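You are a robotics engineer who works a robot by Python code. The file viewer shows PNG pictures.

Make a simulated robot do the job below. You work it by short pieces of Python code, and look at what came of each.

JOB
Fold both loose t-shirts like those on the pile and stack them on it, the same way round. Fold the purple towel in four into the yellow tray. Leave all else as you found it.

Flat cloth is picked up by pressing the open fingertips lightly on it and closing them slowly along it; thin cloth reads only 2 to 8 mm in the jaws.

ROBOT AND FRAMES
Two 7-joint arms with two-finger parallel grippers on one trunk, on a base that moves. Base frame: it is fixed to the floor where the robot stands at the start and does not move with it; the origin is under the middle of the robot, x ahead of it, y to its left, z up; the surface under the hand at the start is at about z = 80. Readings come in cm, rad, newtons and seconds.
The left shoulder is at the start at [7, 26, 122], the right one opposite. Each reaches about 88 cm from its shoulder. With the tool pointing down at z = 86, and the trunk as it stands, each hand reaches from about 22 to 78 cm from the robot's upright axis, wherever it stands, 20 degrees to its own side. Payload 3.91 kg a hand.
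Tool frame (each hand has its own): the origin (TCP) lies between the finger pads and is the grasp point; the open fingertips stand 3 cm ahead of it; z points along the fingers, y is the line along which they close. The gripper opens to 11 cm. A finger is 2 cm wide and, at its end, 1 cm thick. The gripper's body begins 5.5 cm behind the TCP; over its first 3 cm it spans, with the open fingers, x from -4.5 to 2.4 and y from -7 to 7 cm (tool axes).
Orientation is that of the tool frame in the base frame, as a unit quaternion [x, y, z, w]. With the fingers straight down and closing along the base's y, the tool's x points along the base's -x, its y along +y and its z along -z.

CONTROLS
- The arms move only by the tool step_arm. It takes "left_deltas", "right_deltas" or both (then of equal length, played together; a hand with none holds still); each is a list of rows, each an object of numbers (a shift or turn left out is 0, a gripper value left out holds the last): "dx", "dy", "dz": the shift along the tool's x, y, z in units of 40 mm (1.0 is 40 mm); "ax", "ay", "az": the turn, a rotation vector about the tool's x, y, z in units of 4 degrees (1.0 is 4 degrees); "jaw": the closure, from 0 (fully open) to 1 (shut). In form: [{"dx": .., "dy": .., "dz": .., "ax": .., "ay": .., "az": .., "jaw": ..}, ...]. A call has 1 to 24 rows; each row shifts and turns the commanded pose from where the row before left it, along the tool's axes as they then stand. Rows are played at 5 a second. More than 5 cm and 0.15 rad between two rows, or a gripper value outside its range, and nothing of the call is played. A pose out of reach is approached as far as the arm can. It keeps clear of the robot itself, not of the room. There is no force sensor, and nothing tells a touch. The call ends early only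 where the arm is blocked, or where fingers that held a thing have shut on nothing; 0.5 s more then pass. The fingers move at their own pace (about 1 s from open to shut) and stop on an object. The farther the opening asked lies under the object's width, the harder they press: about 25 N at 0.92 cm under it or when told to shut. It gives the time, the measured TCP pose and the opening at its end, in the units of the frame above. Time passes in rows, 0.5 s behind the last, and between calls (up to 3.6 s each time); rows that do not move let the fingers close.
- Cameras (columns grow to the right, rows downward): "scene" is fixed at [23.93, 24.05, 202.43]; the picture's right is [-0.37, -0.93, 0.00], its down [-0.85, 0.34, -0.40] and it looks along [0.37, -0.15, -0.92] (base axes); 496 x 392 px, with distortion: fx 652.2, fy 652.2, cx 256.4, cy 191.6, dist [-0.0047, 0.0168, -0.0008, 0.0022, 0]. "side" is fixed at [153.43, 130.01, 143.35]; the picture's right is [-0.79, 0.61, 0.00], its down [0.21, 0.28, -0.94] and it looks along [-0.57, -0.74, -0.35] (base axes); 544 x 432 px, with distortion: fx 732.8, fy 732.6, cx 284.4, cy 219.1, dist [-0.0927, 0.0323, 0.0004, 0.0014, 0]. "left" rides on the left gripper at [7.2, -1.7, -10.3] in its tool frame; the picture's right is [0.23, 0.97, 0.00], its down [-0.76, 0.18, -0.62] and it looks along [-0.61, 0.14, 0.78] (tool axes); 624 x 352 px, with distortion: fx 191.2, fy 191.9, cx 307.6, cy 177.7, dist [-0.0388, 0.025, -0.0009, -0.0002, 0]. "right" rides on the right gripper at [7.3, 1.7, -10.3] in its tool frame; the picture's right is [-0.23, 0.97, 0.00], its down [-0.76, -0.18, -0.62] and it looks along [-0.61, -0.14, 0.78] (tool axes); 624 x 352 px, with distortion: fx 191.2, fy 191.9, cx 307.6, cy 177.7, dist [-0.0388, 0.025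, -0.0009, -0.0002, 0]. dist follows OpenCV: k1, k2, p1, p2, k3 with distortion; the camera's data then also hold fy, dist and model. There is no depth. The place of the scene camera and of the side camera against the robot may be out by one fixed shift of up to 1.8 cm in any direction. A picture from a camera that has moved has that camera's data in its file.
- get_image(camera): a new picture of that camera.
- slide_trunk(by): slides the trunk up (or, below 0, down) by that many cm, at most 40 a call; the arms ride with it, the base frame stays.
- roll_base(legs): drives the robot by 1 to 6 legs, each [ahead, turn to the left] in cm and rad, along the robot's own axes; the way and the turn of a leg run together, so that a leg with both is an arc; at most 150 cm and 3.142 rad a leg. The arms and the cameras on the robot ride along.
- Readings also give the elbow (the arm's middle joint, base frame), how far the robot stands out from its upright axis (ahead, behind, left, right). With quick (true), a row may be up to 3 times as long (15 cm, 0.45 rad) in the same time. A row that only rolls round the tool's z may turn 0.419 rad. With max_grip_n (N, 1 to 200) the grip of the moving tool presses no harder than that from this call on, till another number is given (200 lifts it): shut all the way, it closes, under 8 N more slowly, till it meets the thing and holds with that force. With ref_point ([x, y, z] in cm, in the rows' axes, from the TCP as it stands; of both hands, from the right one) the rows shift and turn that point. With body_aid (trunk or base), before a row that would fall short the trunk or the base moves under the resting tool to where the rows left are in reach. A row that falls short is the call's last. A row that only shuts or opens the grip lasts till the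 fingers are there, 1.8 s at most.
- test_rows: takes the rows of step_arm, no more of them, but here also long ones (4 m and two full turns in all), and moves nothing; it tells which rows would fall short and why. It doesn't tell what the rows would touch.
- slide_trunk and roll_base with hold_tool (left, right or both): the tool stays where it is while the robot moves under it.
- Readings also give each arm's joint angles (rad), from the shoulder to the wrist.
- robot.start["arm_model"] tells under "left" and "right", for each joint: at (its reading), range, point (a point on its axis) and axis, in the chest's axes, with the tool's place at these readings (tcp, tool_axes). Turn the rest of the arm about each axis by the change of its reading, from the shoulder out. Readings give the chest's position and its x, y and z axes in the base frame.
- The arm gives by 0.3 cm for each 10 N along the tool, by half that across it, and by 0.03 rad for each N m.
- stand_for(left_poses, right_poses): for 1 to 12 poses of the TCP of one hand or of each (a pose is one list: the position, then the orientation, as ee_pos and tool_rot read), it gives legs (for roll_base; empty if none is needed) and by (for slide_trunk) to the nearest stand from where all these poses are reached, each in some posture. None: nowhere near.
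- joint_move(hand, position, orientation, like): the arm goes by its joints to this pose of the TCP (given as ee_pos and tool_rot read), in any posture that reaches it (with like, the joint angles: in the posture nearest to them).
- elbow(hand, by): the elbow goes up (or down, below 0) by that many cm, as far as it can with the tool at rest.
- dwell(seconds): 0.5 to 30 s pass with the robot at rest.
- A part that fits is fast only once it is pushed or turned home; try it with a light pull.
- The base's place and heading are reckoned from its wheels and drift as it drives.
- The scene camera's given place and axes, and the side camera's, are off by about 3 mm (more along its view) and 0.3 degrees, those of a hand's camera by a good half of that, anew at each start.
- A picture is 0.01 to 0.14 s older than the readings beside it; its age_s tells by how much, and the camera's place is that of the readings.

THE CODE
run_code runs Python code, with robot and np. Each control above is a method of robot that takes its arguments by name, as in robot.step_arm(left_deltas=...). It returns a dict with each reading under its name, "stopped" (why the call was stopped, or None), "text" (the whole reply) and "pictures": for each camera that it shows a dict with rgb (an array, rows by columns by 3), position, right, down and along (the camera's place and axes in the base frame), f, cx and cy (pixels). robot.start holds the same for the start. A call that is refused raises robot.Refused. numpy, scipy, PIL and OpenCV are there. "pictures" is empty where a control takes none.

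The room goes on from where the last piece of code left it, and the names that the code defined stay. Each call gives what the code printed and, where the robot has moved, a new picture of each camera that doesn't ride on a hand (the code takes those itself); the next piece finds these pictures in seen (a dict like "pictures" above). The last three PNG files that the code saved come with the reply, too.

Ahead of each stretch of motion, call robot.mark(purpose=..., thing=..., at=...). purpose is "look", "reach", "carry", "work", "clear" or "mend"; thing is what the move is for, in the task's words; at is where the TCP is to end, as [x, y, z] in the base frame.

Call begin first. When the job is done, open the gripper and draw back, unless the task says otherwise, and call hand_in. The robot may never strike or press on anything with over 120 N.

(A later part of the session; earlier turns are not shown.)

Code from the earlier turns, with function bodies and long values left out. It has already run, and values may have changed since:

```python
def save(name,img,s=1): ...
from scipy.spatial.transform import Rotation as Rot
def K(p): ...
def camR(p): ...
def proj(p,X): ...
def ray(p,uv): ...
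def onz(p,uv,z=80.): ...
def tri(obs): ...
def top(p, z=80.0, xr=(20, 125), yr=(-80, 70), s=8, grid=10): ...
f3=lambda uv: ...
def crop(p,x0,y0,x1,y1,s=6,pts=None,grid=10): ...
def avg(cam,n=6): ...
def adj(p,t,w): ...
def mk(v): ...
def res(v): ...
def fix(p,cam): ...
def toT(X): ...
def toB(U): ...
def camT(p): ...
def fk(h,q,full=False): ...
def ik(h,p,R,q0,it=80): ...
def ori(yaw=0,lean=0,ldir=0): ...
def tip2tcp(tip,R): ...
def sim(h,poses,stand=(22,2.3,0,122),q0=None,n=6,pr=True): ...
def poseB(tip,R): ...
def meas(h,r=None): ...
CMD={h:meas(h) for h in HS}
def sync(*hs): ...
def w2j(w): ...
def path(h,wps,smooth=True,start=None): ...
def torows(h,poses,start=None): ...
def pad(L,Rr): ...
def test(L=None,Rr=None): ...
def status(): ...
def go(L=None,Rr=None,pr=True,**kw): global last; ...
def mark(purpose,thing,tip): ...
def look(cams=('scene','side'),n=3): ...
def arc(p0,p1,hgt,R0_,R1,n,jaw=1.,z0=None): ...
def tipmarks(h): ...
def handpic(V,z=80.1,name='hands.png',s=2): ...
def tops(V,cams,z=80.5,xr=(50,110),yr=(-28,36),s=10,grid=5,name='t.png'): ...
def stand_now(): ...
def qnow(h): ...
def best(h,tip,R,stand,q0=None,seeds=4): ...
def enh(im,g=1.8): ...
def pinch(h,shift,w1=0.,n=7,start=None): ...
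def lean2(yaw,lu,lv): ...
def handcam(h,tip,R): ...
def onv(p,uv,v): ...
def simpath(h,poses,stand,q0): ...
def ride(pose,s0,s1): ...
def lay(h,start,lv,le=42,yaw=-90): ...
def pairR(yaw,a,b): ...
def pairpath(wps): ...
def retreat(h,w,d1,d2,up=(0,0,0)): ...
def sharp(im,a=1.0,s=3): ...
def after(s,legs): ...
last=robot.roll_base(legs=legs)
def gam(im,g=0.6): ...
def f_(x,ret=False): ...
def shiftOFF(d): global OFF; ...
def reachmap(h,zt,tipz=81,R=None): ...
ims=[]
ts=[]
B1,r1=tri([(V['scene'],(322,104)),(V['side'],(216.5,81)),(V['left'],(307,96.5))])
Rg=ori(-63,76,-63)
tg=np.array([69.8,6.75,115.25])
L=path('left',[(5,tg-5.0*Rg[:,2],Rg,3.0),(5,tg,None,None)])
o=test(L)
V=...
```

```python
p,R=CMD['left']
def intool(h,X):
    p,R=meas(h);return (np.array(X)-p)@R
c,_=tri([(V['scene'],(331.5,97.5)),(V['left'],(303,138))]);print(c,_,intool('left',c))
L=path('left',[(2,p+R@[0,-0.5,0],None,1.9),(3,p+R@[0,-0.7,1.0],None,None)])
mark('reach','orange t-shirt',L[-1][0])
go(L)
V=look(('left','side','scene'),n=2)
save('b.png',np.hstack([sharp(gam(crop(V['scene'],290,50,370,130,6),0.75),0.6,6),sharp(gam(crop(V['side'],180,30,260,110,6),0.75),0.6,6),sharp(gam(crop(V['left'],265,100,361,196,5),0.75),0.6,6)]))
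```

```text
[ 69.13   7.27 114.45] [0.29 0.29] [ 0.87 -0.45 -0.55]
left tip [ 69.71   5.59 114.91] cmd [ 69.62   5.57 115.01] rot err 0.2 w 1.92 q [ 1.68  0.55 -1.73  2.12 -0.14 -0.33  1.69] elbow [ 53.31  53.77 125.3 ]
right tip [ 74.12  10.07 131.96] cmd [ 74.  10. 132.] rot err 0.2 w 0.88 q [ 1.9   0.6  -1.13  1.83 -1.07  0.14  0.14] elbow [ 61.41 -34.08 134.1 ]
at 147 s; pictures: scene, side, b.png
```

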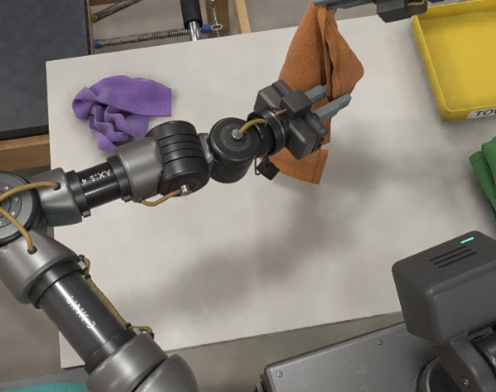

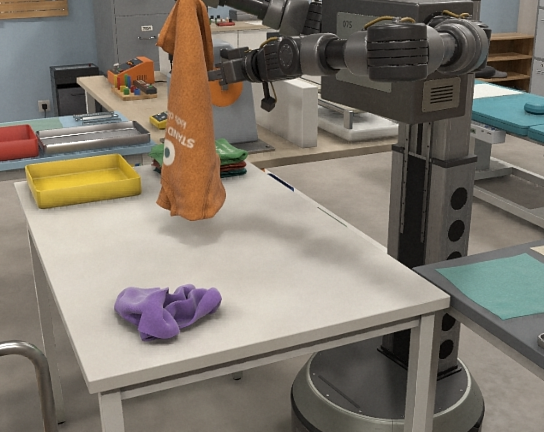

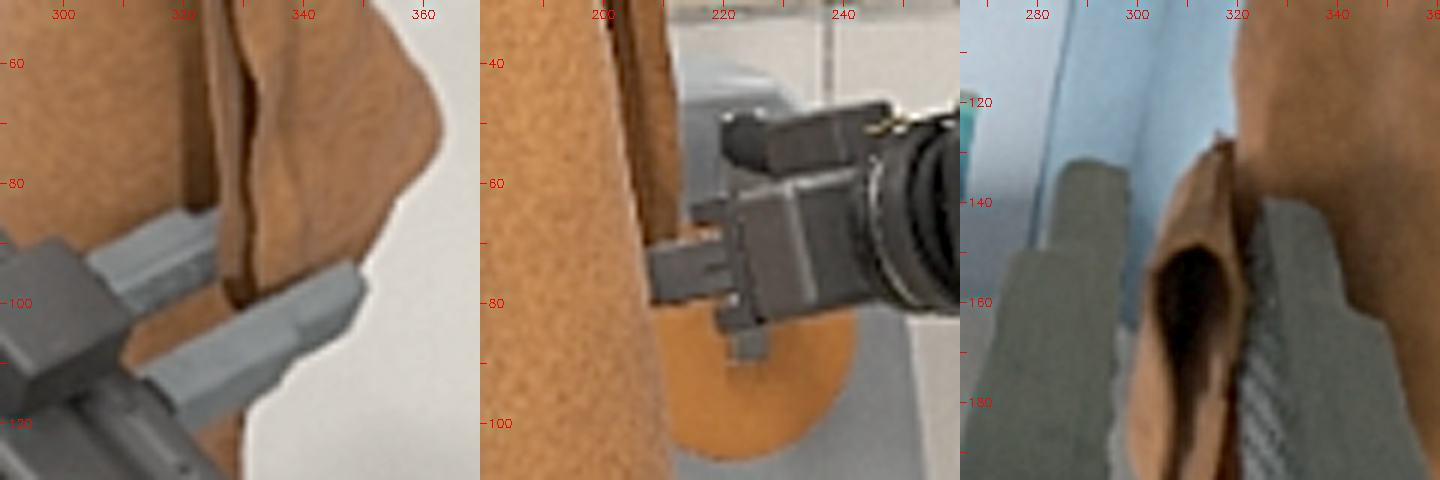

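```python
L=path('left',[(3,None,None,0),(1,None,None,None)])
mark('reach','orange t-shirt',L[-1][0])
go(L)
for lu,lv in ((45,-20),(30,-35),(20,-45)):
    L=path('left',[(8,(69,18,123),ori(-72,62,-55),None),(9,(70,25,137),lean2(-90,lu,lv),None)])
    e,el,qs=simpath('left',L,stand_now(),qnow('left'));print(lu,lv,e.max().round(2),qs[-1],el[-1],torows('left',L)[1])
```

```text
left tip [ 69.69   5.62 114.96] cmd [ 69.62   5.57 115.01] rot err 0.2 w 0.28 q [ 1.68  0.55 -1.72  2.12 -0.14 -0.33  1.69] elbow [ 53.31  53.77 125.3 ]
right tip [ 74.12  10.07 131.96] cmd [ 74.  10. 132.] rot err 0.2 w 0.88 q [ 1.9   0.6  -1.13  1.83 -1.07  0.14  0.14] elbow [ 61.41 -34.08 134.1 ]
45 -20 0.0 [ 2.61  0.58 -1.81  1.9  -1.01  0.26  1.44] [ 36.62  53.44 150.48] [np.float64(2.2145213570861255), np.float64(0.08123509548844426)]
30 -35 0.0 [ 2.51  0.65 -1.8   1.72 -0.89  0.58  1.39] [ 38.33  55.93 147.47] [np.float64(2.2145213570861255), np.float64(0.05062454060996277)]
20 -45 0.0 [ 2.42  0.68 -1.79  1.6  -0.79  0.79  1.4 ] [ 39.93  56.99 145.28] [np.float64(2.2145213570861255), np.float64(0.04623448401580723)]
at 148 s; pictures: scene, side
```

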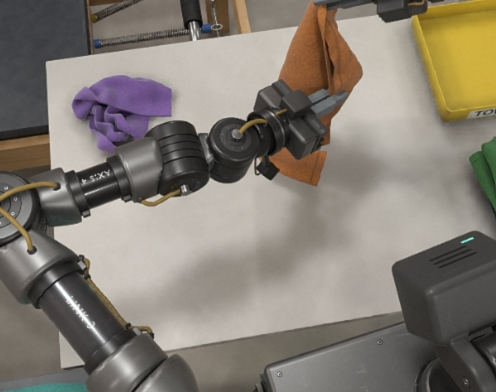

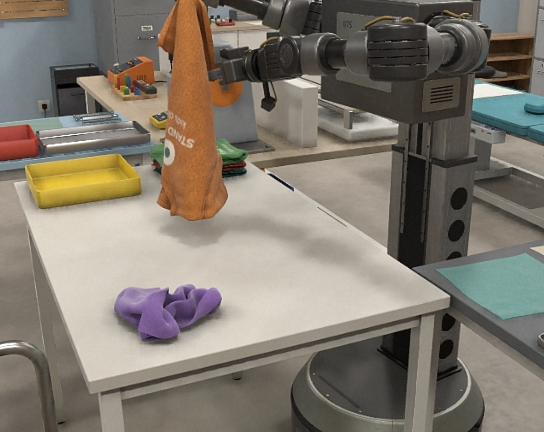

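```python
L=path('left',[(7,(66,15,122),ori(-72,64,-58),None),(9,(68,25,137),lean2(-90,28,-35),None)])
Rr=path('right',[(7,None,None,None),(9,(73,10,131),None,None)])
R2=path('right',[(3,(73,9.5,131),None,4.5),(4,(71,1,131),None,None),(9,(64,-6,112),ori(-150,62,55),None)],start=Rr[-1])
L2=path('left',[(16,None,None,None)],start=L[-1])
o=test(L+L2,Rr+R2)
if 'every row' in o['text']:
    mark('work','orange t-shirt',L[-1][0])
    go(L,Rr)
    if last['left_gripper_width']>0.15:
        mark('reach','orange t-shirt',R2[-1][0])
        go(None,R2)
```

```text
left rows 32 max step [2.52 0.06]
right rows 32 max step [3.18 0.09]
right hand would fall short: row 23, 24 (row 23: joint 4 at its end (1 is at the shoulder); short by 4.2 cm and 0.14 rad; the last pose is in reach with the trunk moved by -15.0 cm; with body_aid the robot looks for a place from which the rows are in reach)
at 148 s; pictures: scene, side
```

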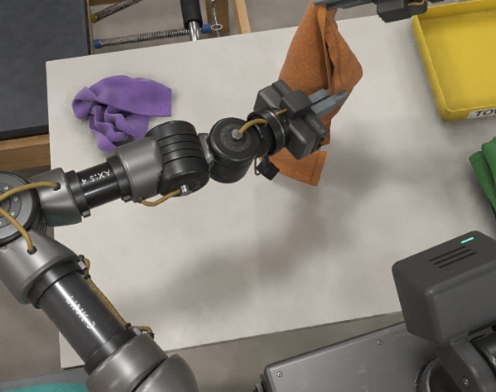

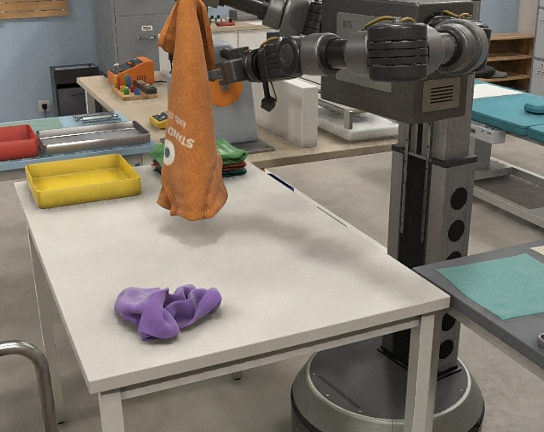

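```python
V=look(('left','right','side','scene'),n=3)
save('hands.png',np.vstack([V['left']['rgb'],V['right']['rgb']]),2)
save('b.png',sharp(gam(crop(V['side'],150,0,350,280,4),0.75),0.6,5))
save('a.png',sharp(gam(crop(V['scene'],130,0,390,260,4),0.75),0.6,4))
```

```text
at 148 s; pictures: hands.png, b.png, a.png
```

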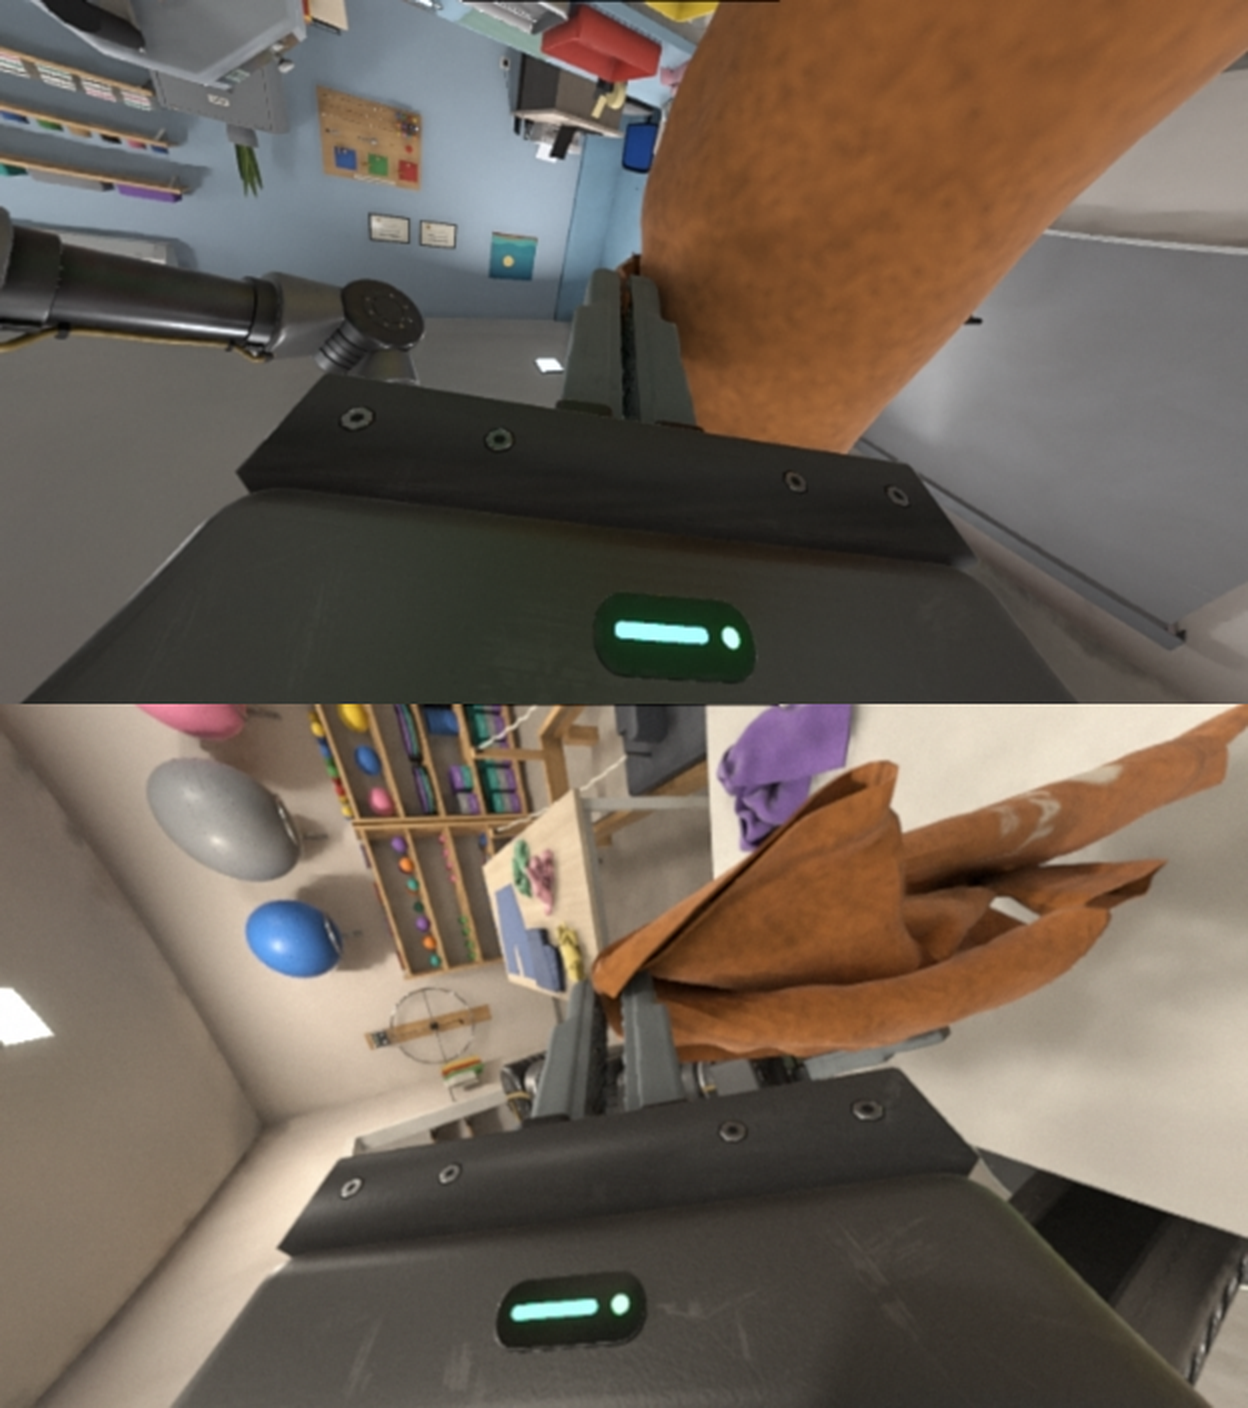

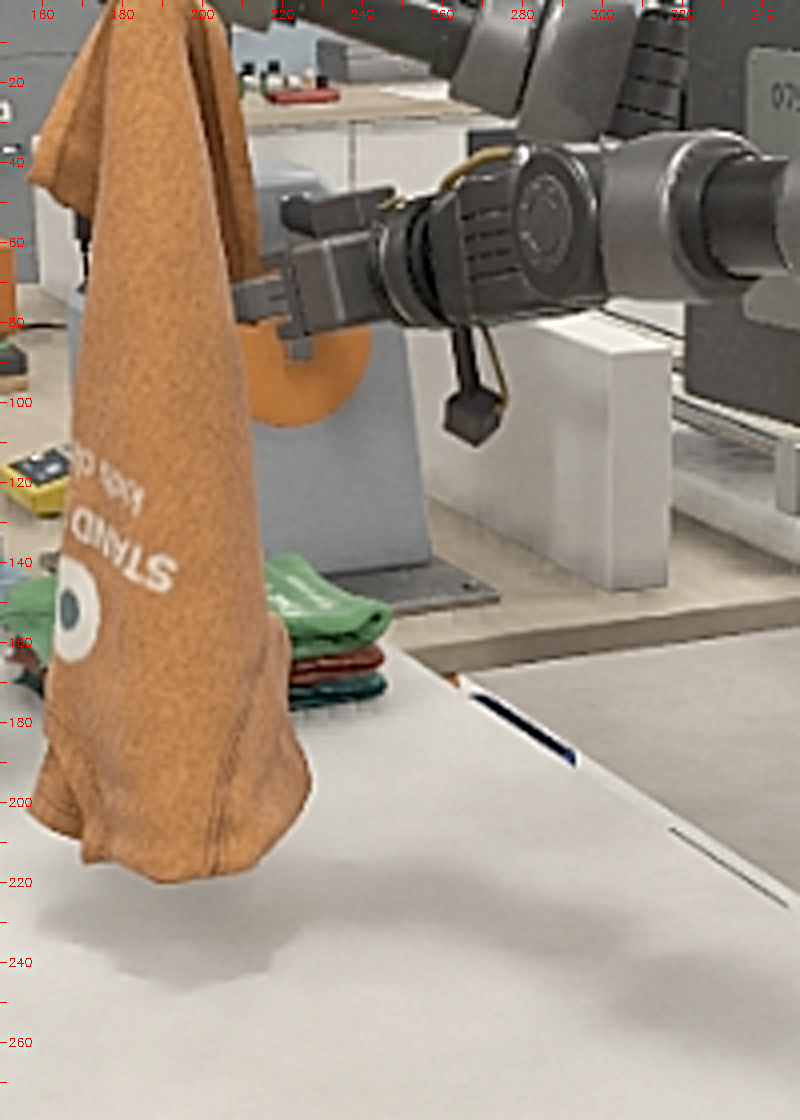

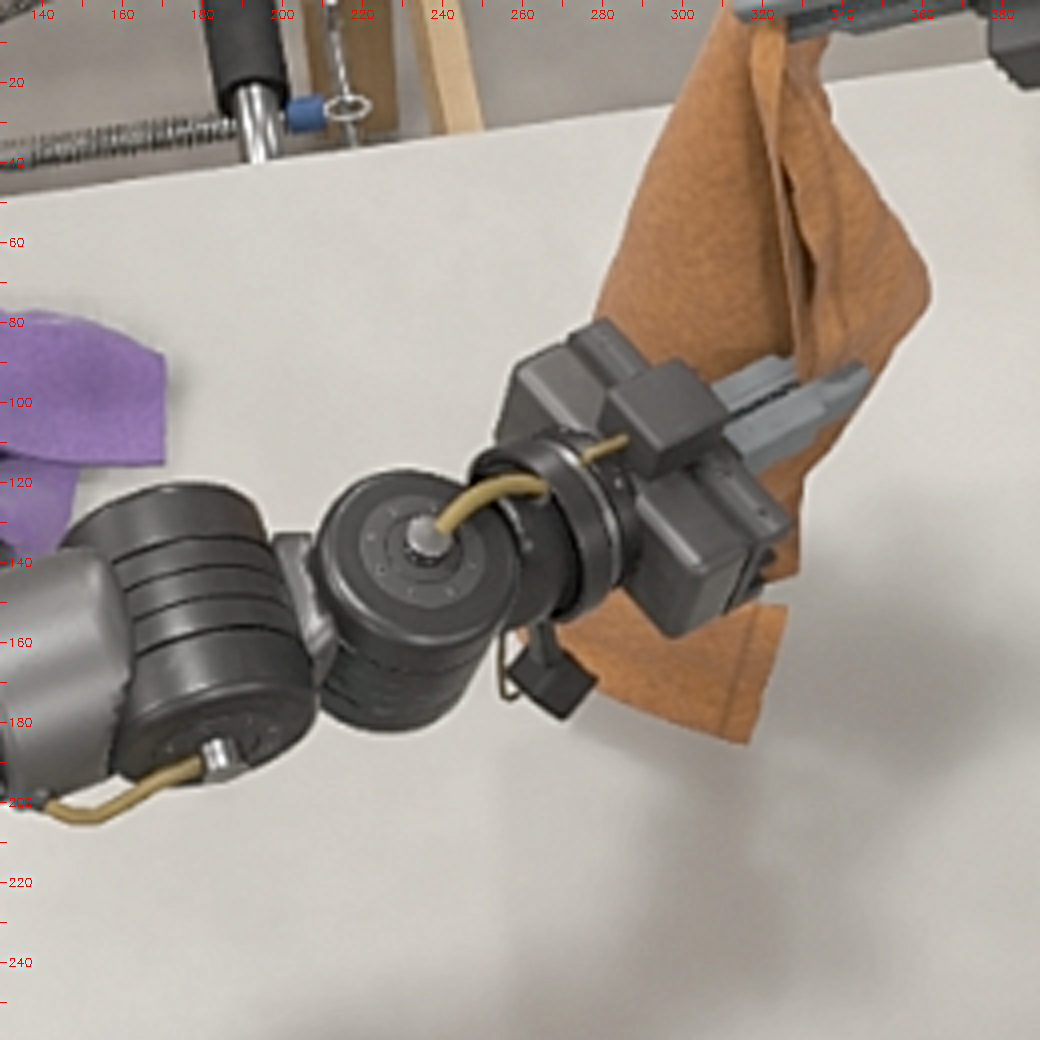

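```python
R2=path('right',[(3,(73,9.5,131),None,4.5),(4,(72,2,130),None,None),(8,(71,0,113),ori(-190,68,72),None)],start=Rr[-1])
L2=path('left',[(15,None,None,None)],start=L[-1])
o=test(L+L2,Rr+R2)
if 'every row' in o['text']:
    mark('work','orange t-shirt',L[-1][0])
    go(L,Rr)
    if last['left_gripper_width']>0.15:
        mark('reach','orange t-shirt',R2[-1][0])
        go(None,R2)
        last=robot.dwell(seconds=2)
        V=look(('left','right','side','scene'),n=3)
        save('hands.png',np.vstack([V['left']['rgb'],V['right']['rgb']]),2)
        save('b.png',sharp(gam(crop(V['side'],150,0,350,280,4),0.75),0.6,5))
        save('a.png',sharp(gam(crop(V['scene'],130,0,390,260,4),0.75),0.6,4))
```

```text
left rows 31 max step [2.52 0.06]
right rows 31 max step [2.89 0.02]
every row is in reach
left tip [ 68.13  25.   136.91] cmd [ 68.  25. 137.] rot err 0.4 w 0.28 q [ 2.52  0.66 -1.78  1.75 -0.91  0.62  1.42] elbow [ 38.09  55.62 147.6 ]
right tip [ 73.17  10.11 130.94] cmd [ 73.  10. 131.] rot err 0.2 w 0.88 q [ 1.88  0.61 -1.12  1.89 -1.06  0.11  0.17] elbow [ 61.49 -34.48 133.4 ]
left tip [ 68.11  25.   136.94] cmd [ 68.  25. 137.] rot err 0.4 w 0.28 q [ 2.52  0.67 -1.78  1.75 -0.91  0.62  1.42] elbow [ 38.07  55.72 147.6 ]
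right tip [ 71.1    0.08 112.9 ] cmd [ 71.   0. 113.] rot err 0.3 w 4.46 q [ 1.33  1.04 -1.14  2.22 -0.63 -0.   -0.1 ] elbow [ 53.63 -47.41 118.2 ]
at 160 s; pictures: scene, side, hands.png, b.png, a.png
```

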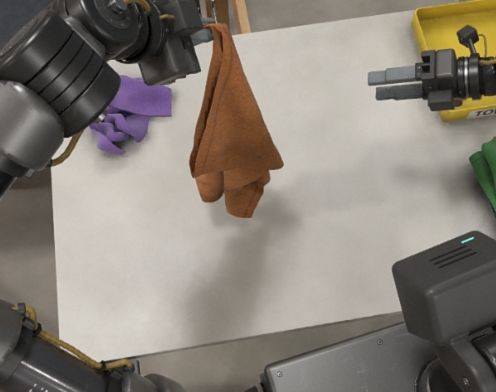

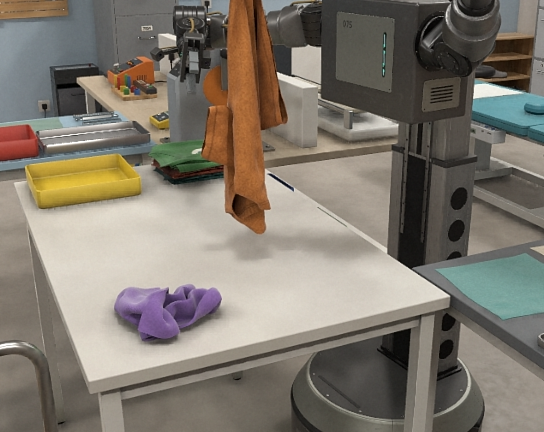

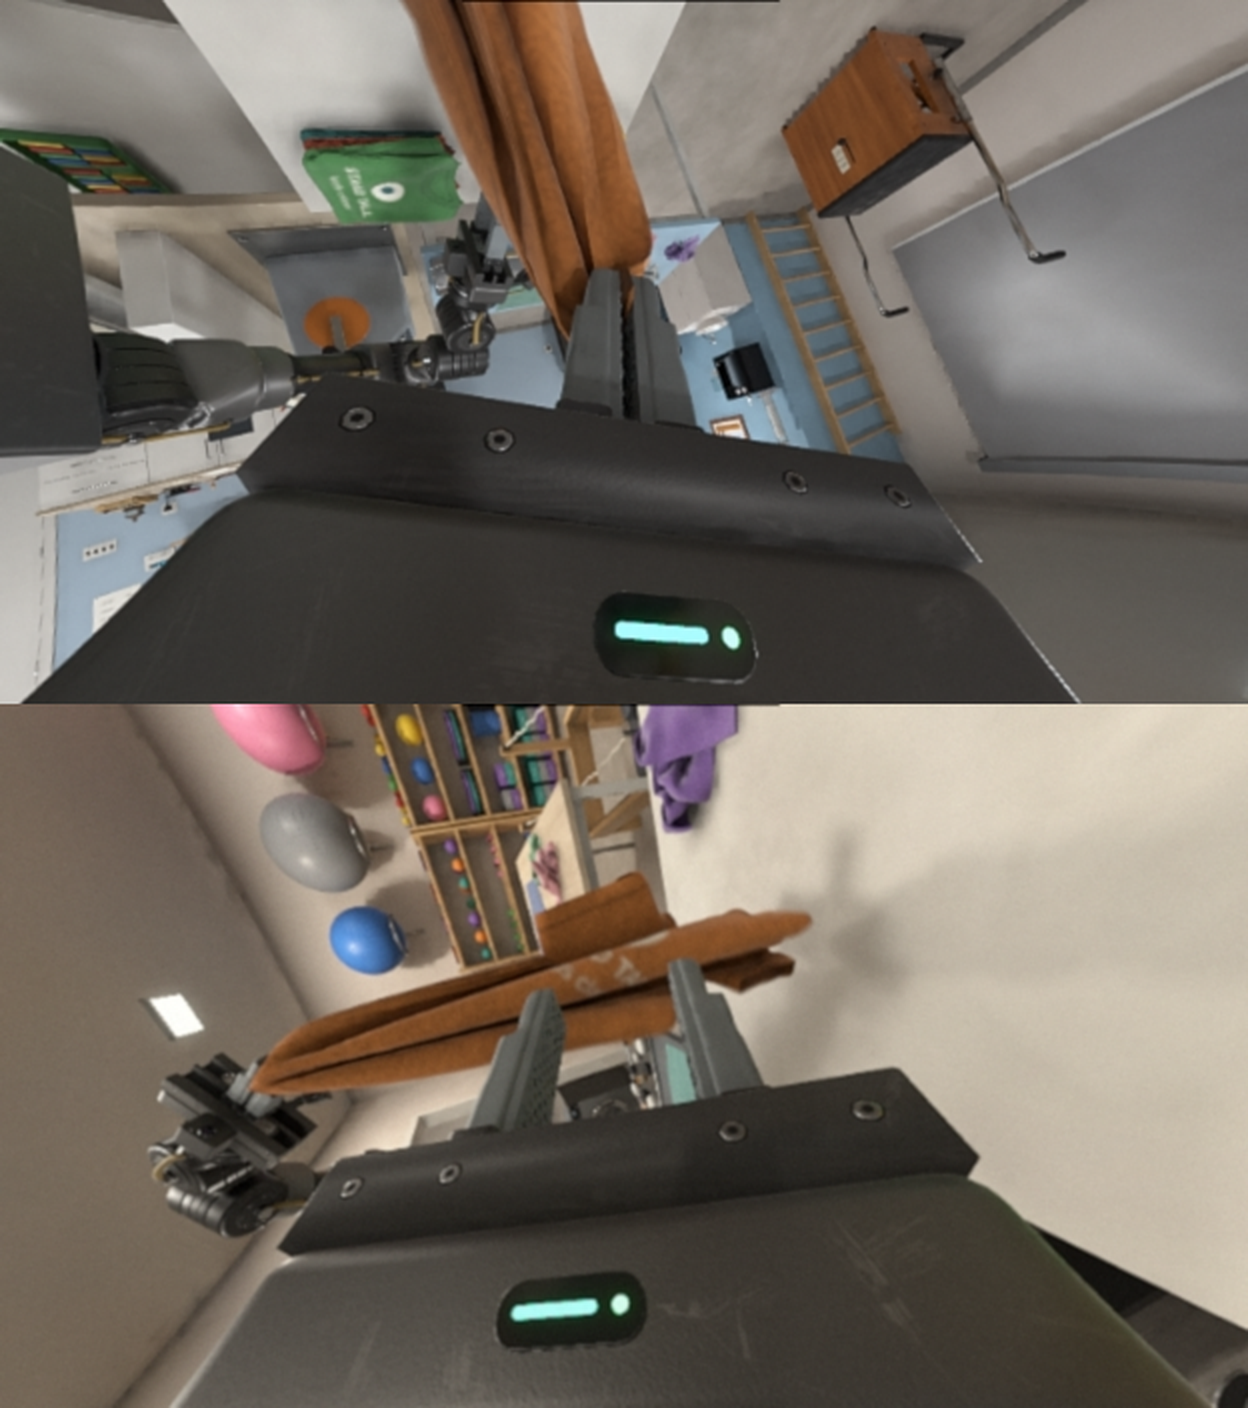

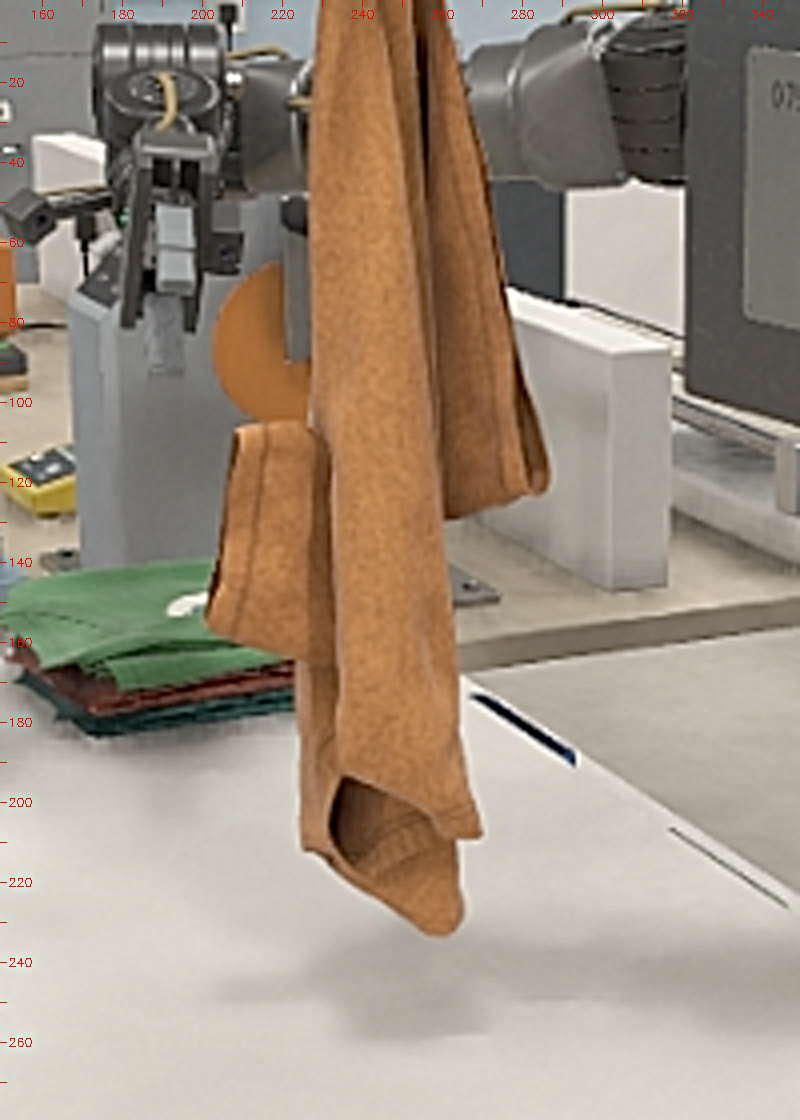

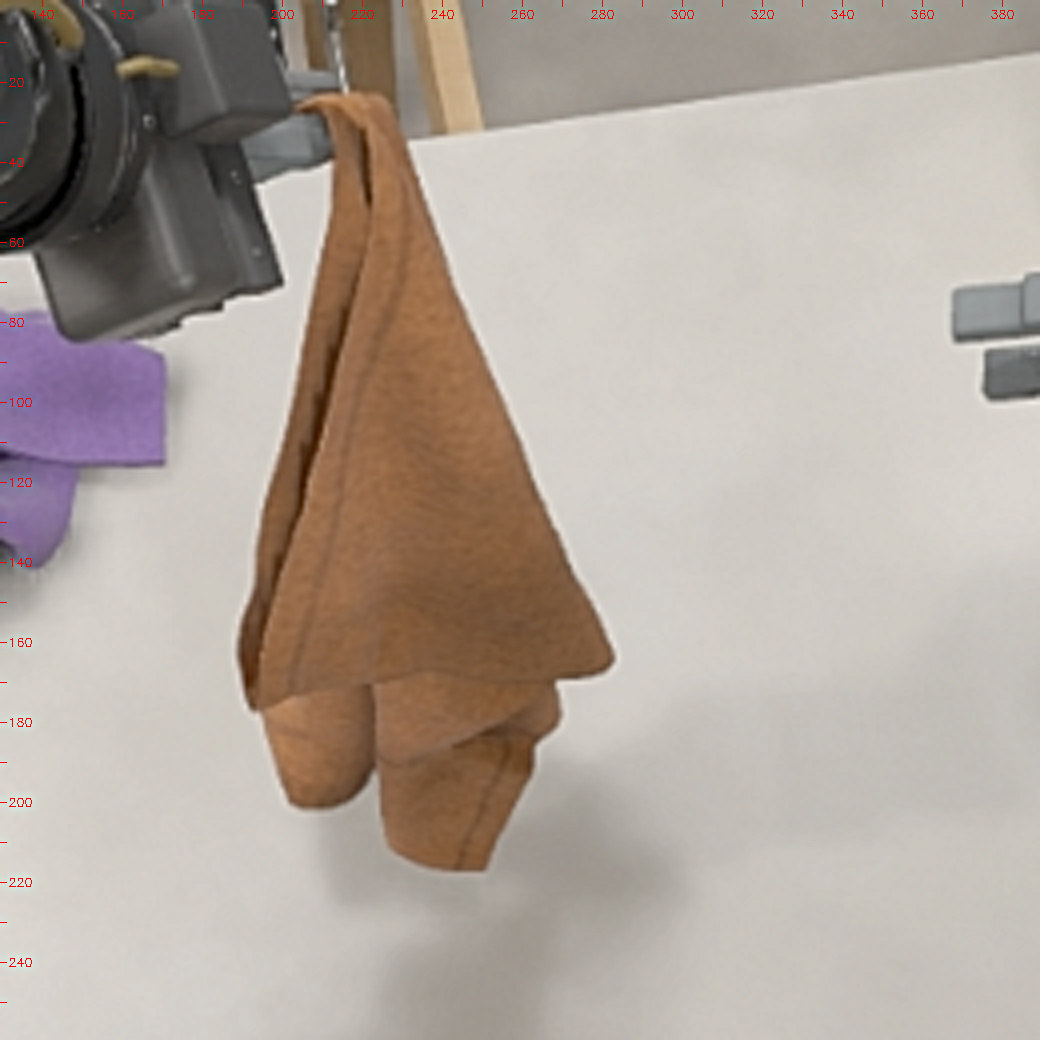

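```python
B2,r2=tri([(V['scene'],(193,177)),(V['side'],(284,123))]);print(B2,r2,proj(V['right'],B2))
print('fold end',[onz(V['scene'],(283,165),z)[0] for z in (98,100,102)])
sN=stand_now()
for th in (80,95,110):
  for a,b in ((-35,25),(-35,10),(-45,0)):
    c=np.array([78,12,137.]);L=path('left',[(16,c,pairR(-90+th,a,b),None)])
    e,el,qs=simpath('left',L,sN,qnow('left'))
    Bn=c+Rot.from_euler('z',th,degrees=True).apply(B2-CMD['left'][0]);hd=-80+th
    Rg=ori(hd-180,70,hd);Rr=path('right',[(14,Bn+[0,0,1.2]-8*Rg[:,2],Rg,3),(4,Bn+[0,0,1.2]+2*Rg[:,2],None,None)]);e2,el2,qs2=simpath('right',Rr,sN,qnow('right'))
    print(th,a,b,'L %.1f'%e.max(),qs[-1],'B',Bn,'R %.1f'%e2.max(),qs2[13])
```

```text
[ 62.48  30.38 108.67] [0.23 0.23] [[289.68 159.19]]
fold end [array([66.93, 14.85, 98.  ]), array([ 66.  ,  15.11, 100.  ]), array([ 65.07,  15.36, 102.  ])]
80 -35 25 L 0.3 [ 2.59 -0.37 -2.11  0.91 -1.44  0.54  2.38] B [ 71.74   7.5  108.67] R 3.5 [ 2.52 -0.37 -2.    2.48 -1.44 -0.31  1.34]
80 -35 10 L 0.0 [ 2.55 -0.19 -1.95  1.   -1.37  0.53  2.46] B [ 71.74   7.5  108.67] R 3.5 [ 2.52 -0.37 -2.    2.48 -1.44 -0.31  1.34]
80 -45 0 L 0.0 [ 2.5   0.05 -1.77  1.37 -1.21  0.25  2.72] B [ 71.74   7.5  108.67] R 3.5 [ 2.52 -0.37 -2.    2.48 -1.44 -0.31  1.34]
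95 -35 25 L 3.3 [ 2.61 -0.37 -2.14  0.97 -1.44  0.54  2.61] B [ 73.12   6.03 108.67] R 5.6 [ 2.71 -0.37 -2.54  2.48 -0.63 -0.78  0.8 ]
95 -35 10 L 0.3 [ 2.57 -0.37 -2.16  0.8  -1.44  0.69  2.56] B [ 73.12   6.03 108.67] R 5.6 [ 2.71 -0.37 -2.54  2.48 -0.63 -0.78  0.8 ]
95 -45 0 L 0.0 [ 2.54 -0.1  -1.83  1.24 -1.34  0.27  2.89] B [ 73.12   6.03 108.67] R 5.6 [ 2.71 -0.37 -2.54  2.48 -0.63 -0.78  0.8 ]
110 -35 25 L 6.5 [ 2.62 -0.37 -2.18  1.01 -1.44  0.58  2.82] B [ 74.83   4.97 108.67] R 4.9 [ 2.38  0.34 -2.54  2.48 -0.23 -1.03 -0.43]
110 -35 10 L 2.8 [ 2.59 -0.37 -2.17  0.88 -1.44  0.66  2.82] B [ 74.83   4.97 108.67] R 4.9 [ 2.38  0.34 -2.54  2.48 -0.23 -1.03 -0.43]
110 -45 0 L 0.2 [ 2.58 -0.29 -1.99  1.   -1.44  0.41  2.97] B [ 74.83   4.97 108.67] R 4.9 [ 2.38  0.34 -2.54  2.48 -0.23 -1.03 -0.43]
at 160 s; pictures: none, as the robot has not moved
```

```python
for c,th,a,b in [((82,18,137),100,-45,0),((84,18,137),100,-48,0),((82,20,137),105,-45,0)]:
    c=np.array(c,float);L=path('left',[(18,c,pairR(-90+th,a,b),None)])
    e,el,qs=simpath('left',L,sN,qnow('left'))
    Bn=c+Rot.from_euler('z',th,degrees=True).apply(B2-CMD['left'][0]);hd=-81+th
    for yw in (hd-180,):
        Rg=ori(yw,65,hd);Rr=path('right',[(18,Bn+[0,0,1.2]-10*Rg[:,2],Rg,3),(4,Bn+[0,0,1.2]+2*Rg[:,2],None,None)]);e2,el2,qs2=simpath('right',Rr,sN,qnow('right'))
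        print(c,th,'L %.1f'%e.max(),qs[-1],'B',Bn,'R %.1f'%e2.max(),Rr[17][0],qs2[17],qs2[-1],torows('left',L)[1],torows('right',Rr)[1])
```

```text
[ 82.  18. 137.] 100 L 0.0 [ 2.48 -0.06 -1.9   1.13 -1.35  0.24  2.79] B [ 77.66  11.63 108.67] R 0.0 [ 69.09   8.68 114.1 ] [ 2.64 -0.37 -2.36  2.45 -0.95 -0.77  0.95] [ 2.32 -0.22 -2.47  2.06 -0.77 -0.8   0.45] [np.float64(1.172882888943197), np.float64(0.0896071962817554)] [np.float64(4.002074699324491), np.float64(0.07298495001922532)]
[ 84.  18. 137.] 100 L 0.0 [ 2.45 -0.07 -1.9   1.09 -1.33  0.17  2.78] B [ 79.66  11.63 108.67] R 0.0 [ 71.09   8.68 114.1 ] [ 2.32 -0.1  -2.07  2.41 -1.44 -0.74  0.87] [ 2.02  0.08 -2.07  1.98 -1.11 -0.88  0.13] [np.float64(1.2930793959880174), np.float64(0.08916763102573845)] [np.float64(3.998946688879966), np.float64(0.07298495001922532)]
[ 82.  20. 137.] 105 L 0.0 [ 2.48 -0.06 -1.92  1.11 -1.39  0.24  2.83] B [ 78.23  13.27 108.67] R 0.1 [ 69.95   9.59 114.1 ] [ 2.29 -0.06 -2.03  2.44 -1.44 -0.8   0.8 ] [ 1.97  0.12 -1.98  2.01 -1.07 -0.92 -0.01] [np.float64(1.1081792042525769), np.float64(0.09420430667361182)] [np.float64(3.9757855530229076), np.float64(0.0723057281403276)]
at 160 s; pictures: none, as the robot has not moved
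```

```python
c=np.array([84,19,136.]);th=102
L=path('left',[(20,c,pairR(-90+th,-47,0),None)])
Bn=c+Rot.from_euler('z',th,degrees=True).apply(B2-CMD['left'][0]);hd=-81+th
Rg=ori(hd-180,62,hd);Rr=path('right',[(20,Bn+[0,0,1.2]-9*Rg[:,2],Rg,3)]);R2=path('right',[(4,Bn+[0,0,1.2]+2*Rg[:,2],None,None)],start=Rr[-1])
o=test(L,Rr+R2)
if 'every row' in o['text']:
    mark('reach','orange t-shirt',Rr[-1][0])
    go(L,Rr)
    last=robot.dwell(seconds=2)
    V=look(('left','right','side','scene'),n=3)
    save('hands.png',sharp(gam(crop(V['right'],100,0,560,240,3,proj(V['right'],[Bn])),0.75),0.6,3))
    save('b.png',sharp(gam(crop(V['side'],90,0,290,280,4,proj(V['side'],[Bn])),0.75),0.6,5))
    save('a.png',sharp(gam(crop(V['scene'],170,0,430,220,4,proj(V['scene'],[Bn])),0.75),0.6,4))
```

```text
left rows 24 max step [1.14 0.08]
right rows 24 max step [3.46 0.06]
every row is in reach
left tip [ 84.07  19.03 135.95] cmd [ 84.  19. 136.] rot err 0.2 w 0.28 q [ 2.47 -0.07 -1.98  1.13 -1.28  0.22  2.84] elbow [ 46.91  30.2  150.9 ]
right tip [ 72.58   9.69 113.05] cmd [ 72.47   9.63 113.1 ] rot err 0.3 w 2.96 q [ 2.17  0.04 -1.93  2.32 -1.45 -0.73  0.58] elbow [ 60.11 -13.7  142.8 ]
at 167 s; pictures: scene, side, hands.png, b.png, a.png
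```

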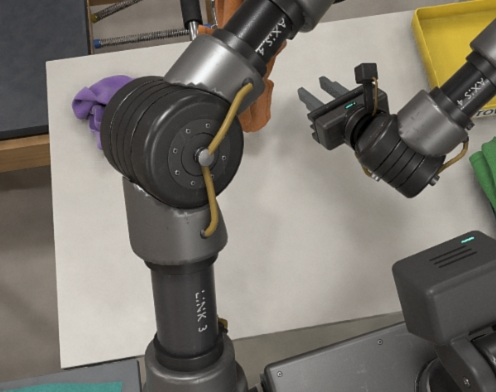

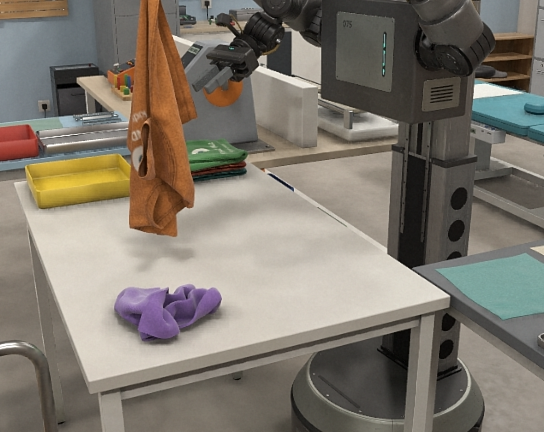

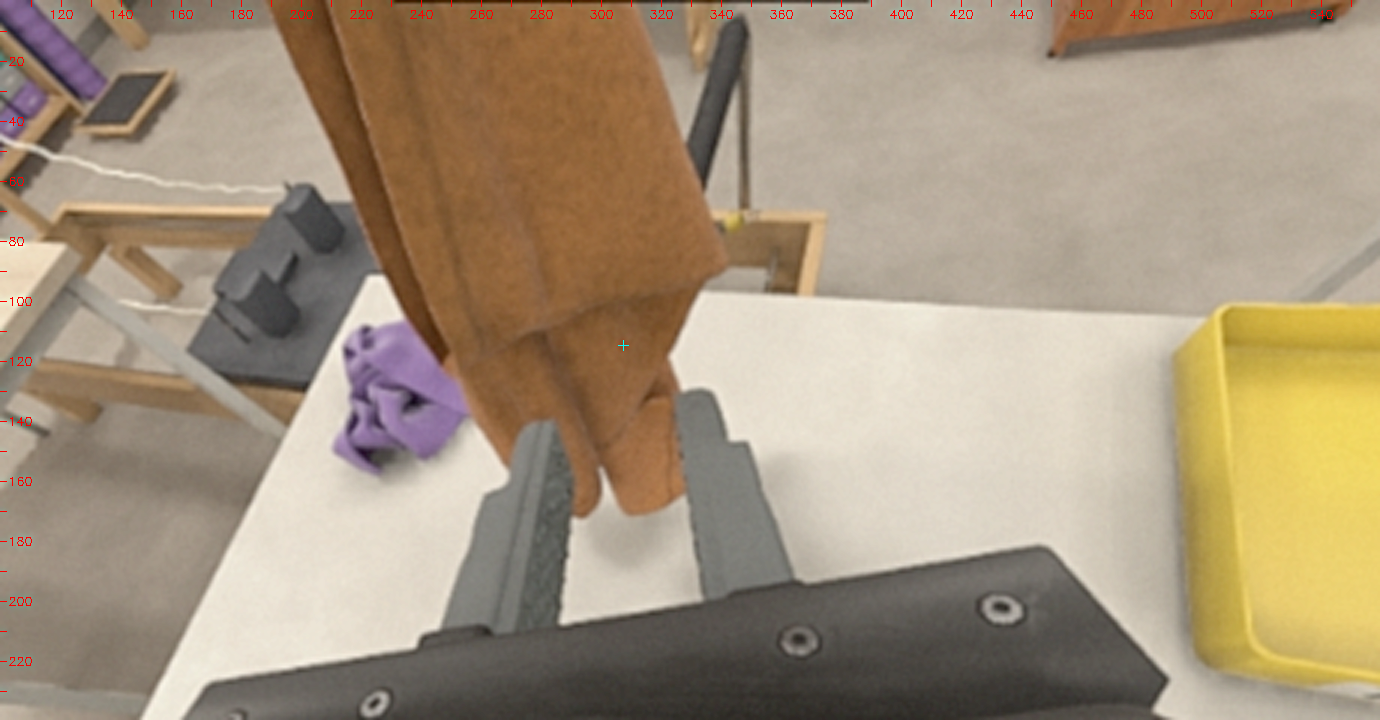

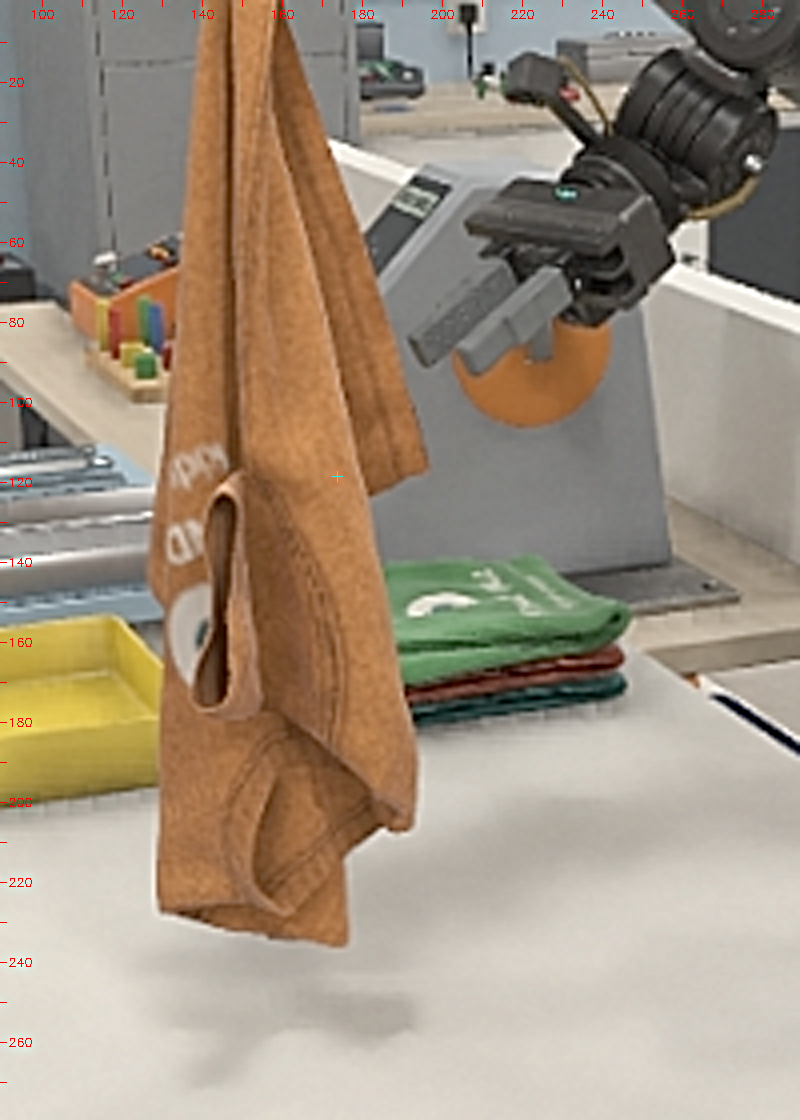

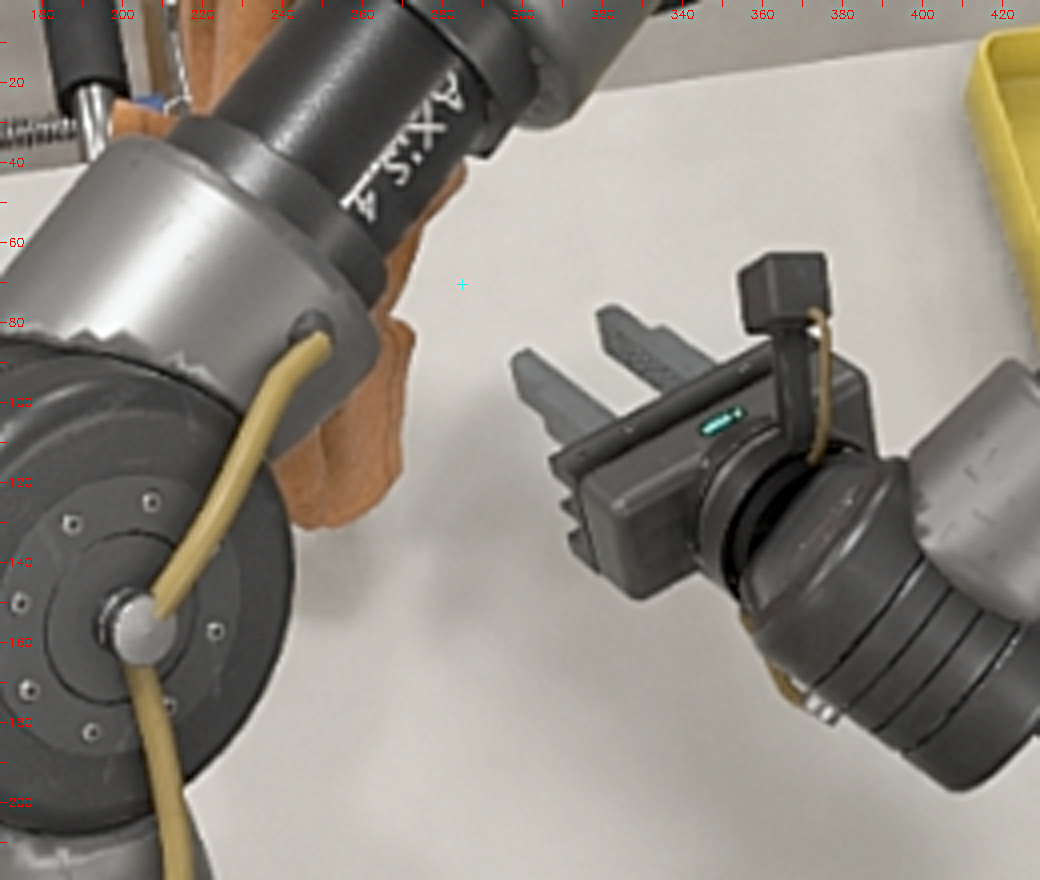

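```python
save('a.png',np.hstack([sharp(gam(crop(V['right'],215,60,315,150,8),0.7),0.8,8),sharp(gam(crop(V['side'],160,80,220,140,12),0.75),0.8,8)]))
B2,r2=tri([(V['right'],(250,121)),(V['side'],(196,117))]);print(B2,r2)
F1,r=tri([(V['right'],(342,89)),(V['scene'],(286,43))]);print(F1,r,proj(V['side'],F1))
print('stitch',tri([(V['right'],(261,118)),(V['side'],(188,120.5))]))
```

```text
[ 77.15  18.72 109.04] [0.12 0.12]
[ 89.24  10.27 102.57] [0.16 0.16] [[129.17 144.61]]
stitch (array([ 78.49,  18.01, 108.25]), array([0.05, 0.05]))
at 167 s; pictures: a.png
```

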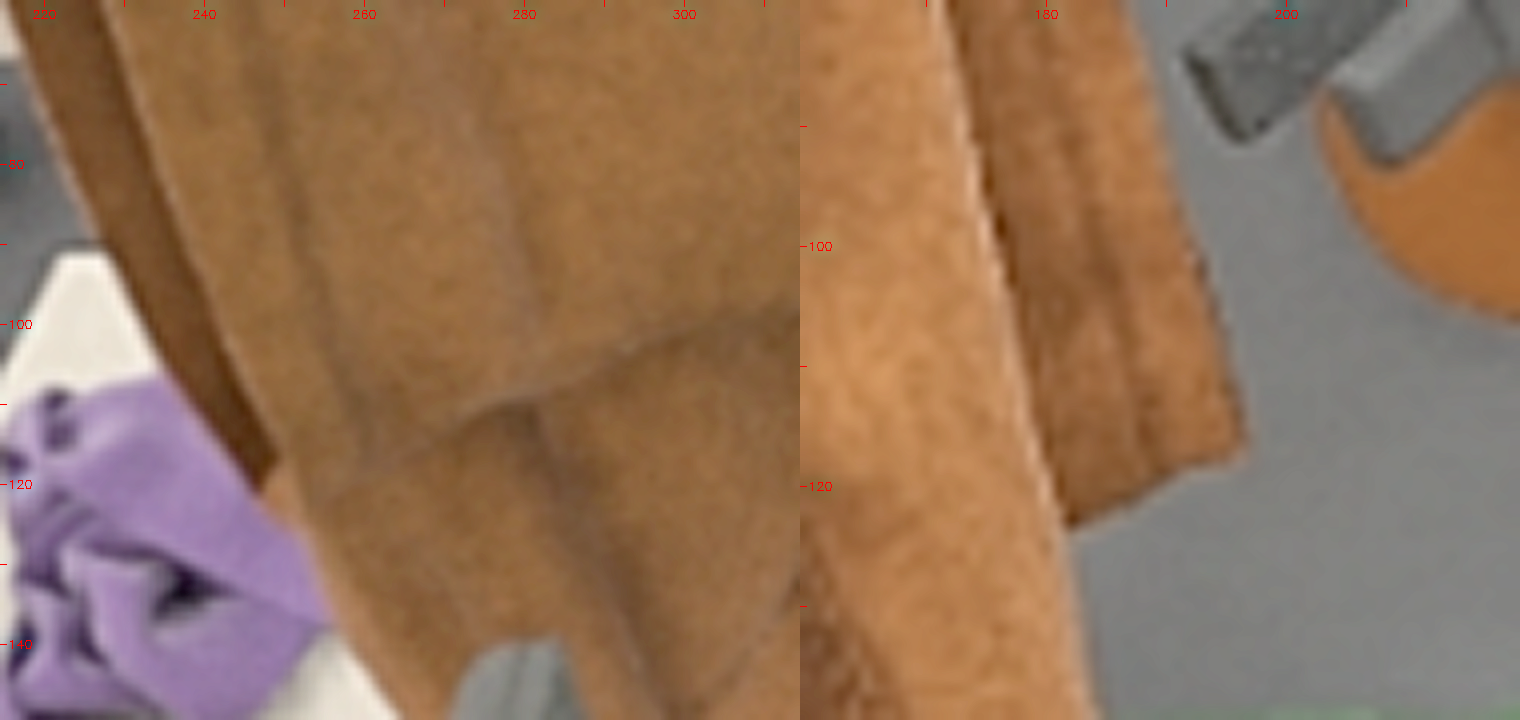

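```python
import io,contextlib
def qtest(L=None,Rr=None):
    with contextlib.redirect_stdout(io.StringIO()): o=test(L,Rr)
    return o['text'][:170]
for dv in (0,-7):
  for hd,ln in ((5,62),(-10,62),(-20,62),(0,50)):
    shv=np.array([1,dv,0.]);L=path('left',[(8,CMD['left'][0]+shv,None,None)])
    Bn=B2+shv;Rg=ori(hd-180,ln,hd);tg=Bn+[0.3,0,1.1]+2.2*ori(-200,65,-20)[:,2]
    Rr=path('right',[(8,tg-6*Rg[:,2],Rg,3.6),(4,tg,None,None)])
    print(dv,hd,ln,qtest(L,Rr))
```

```text
0 5 62 every row is in reach
0 -10 62 right hand would fall short: row 5, 6, 7, 8 (row 5: the arm would meet the robot's body; short by 1.5 cm and 0.052 rad; another posture of the arm reaches the last pose; 
0 -20 62 right hand would fall short: row 4, 5, 6, 7, 8 (row 4: the arm would meet the robot's body; short by 1.0 cm and 0.052 rad; the last pose is in reach with the trunk moved 
0 0 50 every row is in reach
-7 5 62 left hand would fall short: row 8 (row 8: the arm would meet the robot's body; short by 0.5 cm and 0.0 rad; the last pose is in reach with the trunk moved by -5.0 cm; wit
-7 -10 62 left hand would fall short: row 8 (row 8: the arm would meet the robot's body; short by 0.5 cm and 0.0 rad; the last pose is in reach with the trunk moved by -5.0 cm; wit
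-7 -20 62 left hand would fall short: row 8 (row 8: the arm would meet the robot's body; short by 0.5 cm and 0.0 rad; the last pose is in reach with the trunk moved by -5.0 cm; wit
-7 0 50 left hand would fall short: row 8 (row 8: the arm would meet the robot's body; short by 0.5 cm and 0.0 rad; the last pose is in reach with the trunk moved by -5.0 cm; wit
at 167 s; pictures: scene, side
```

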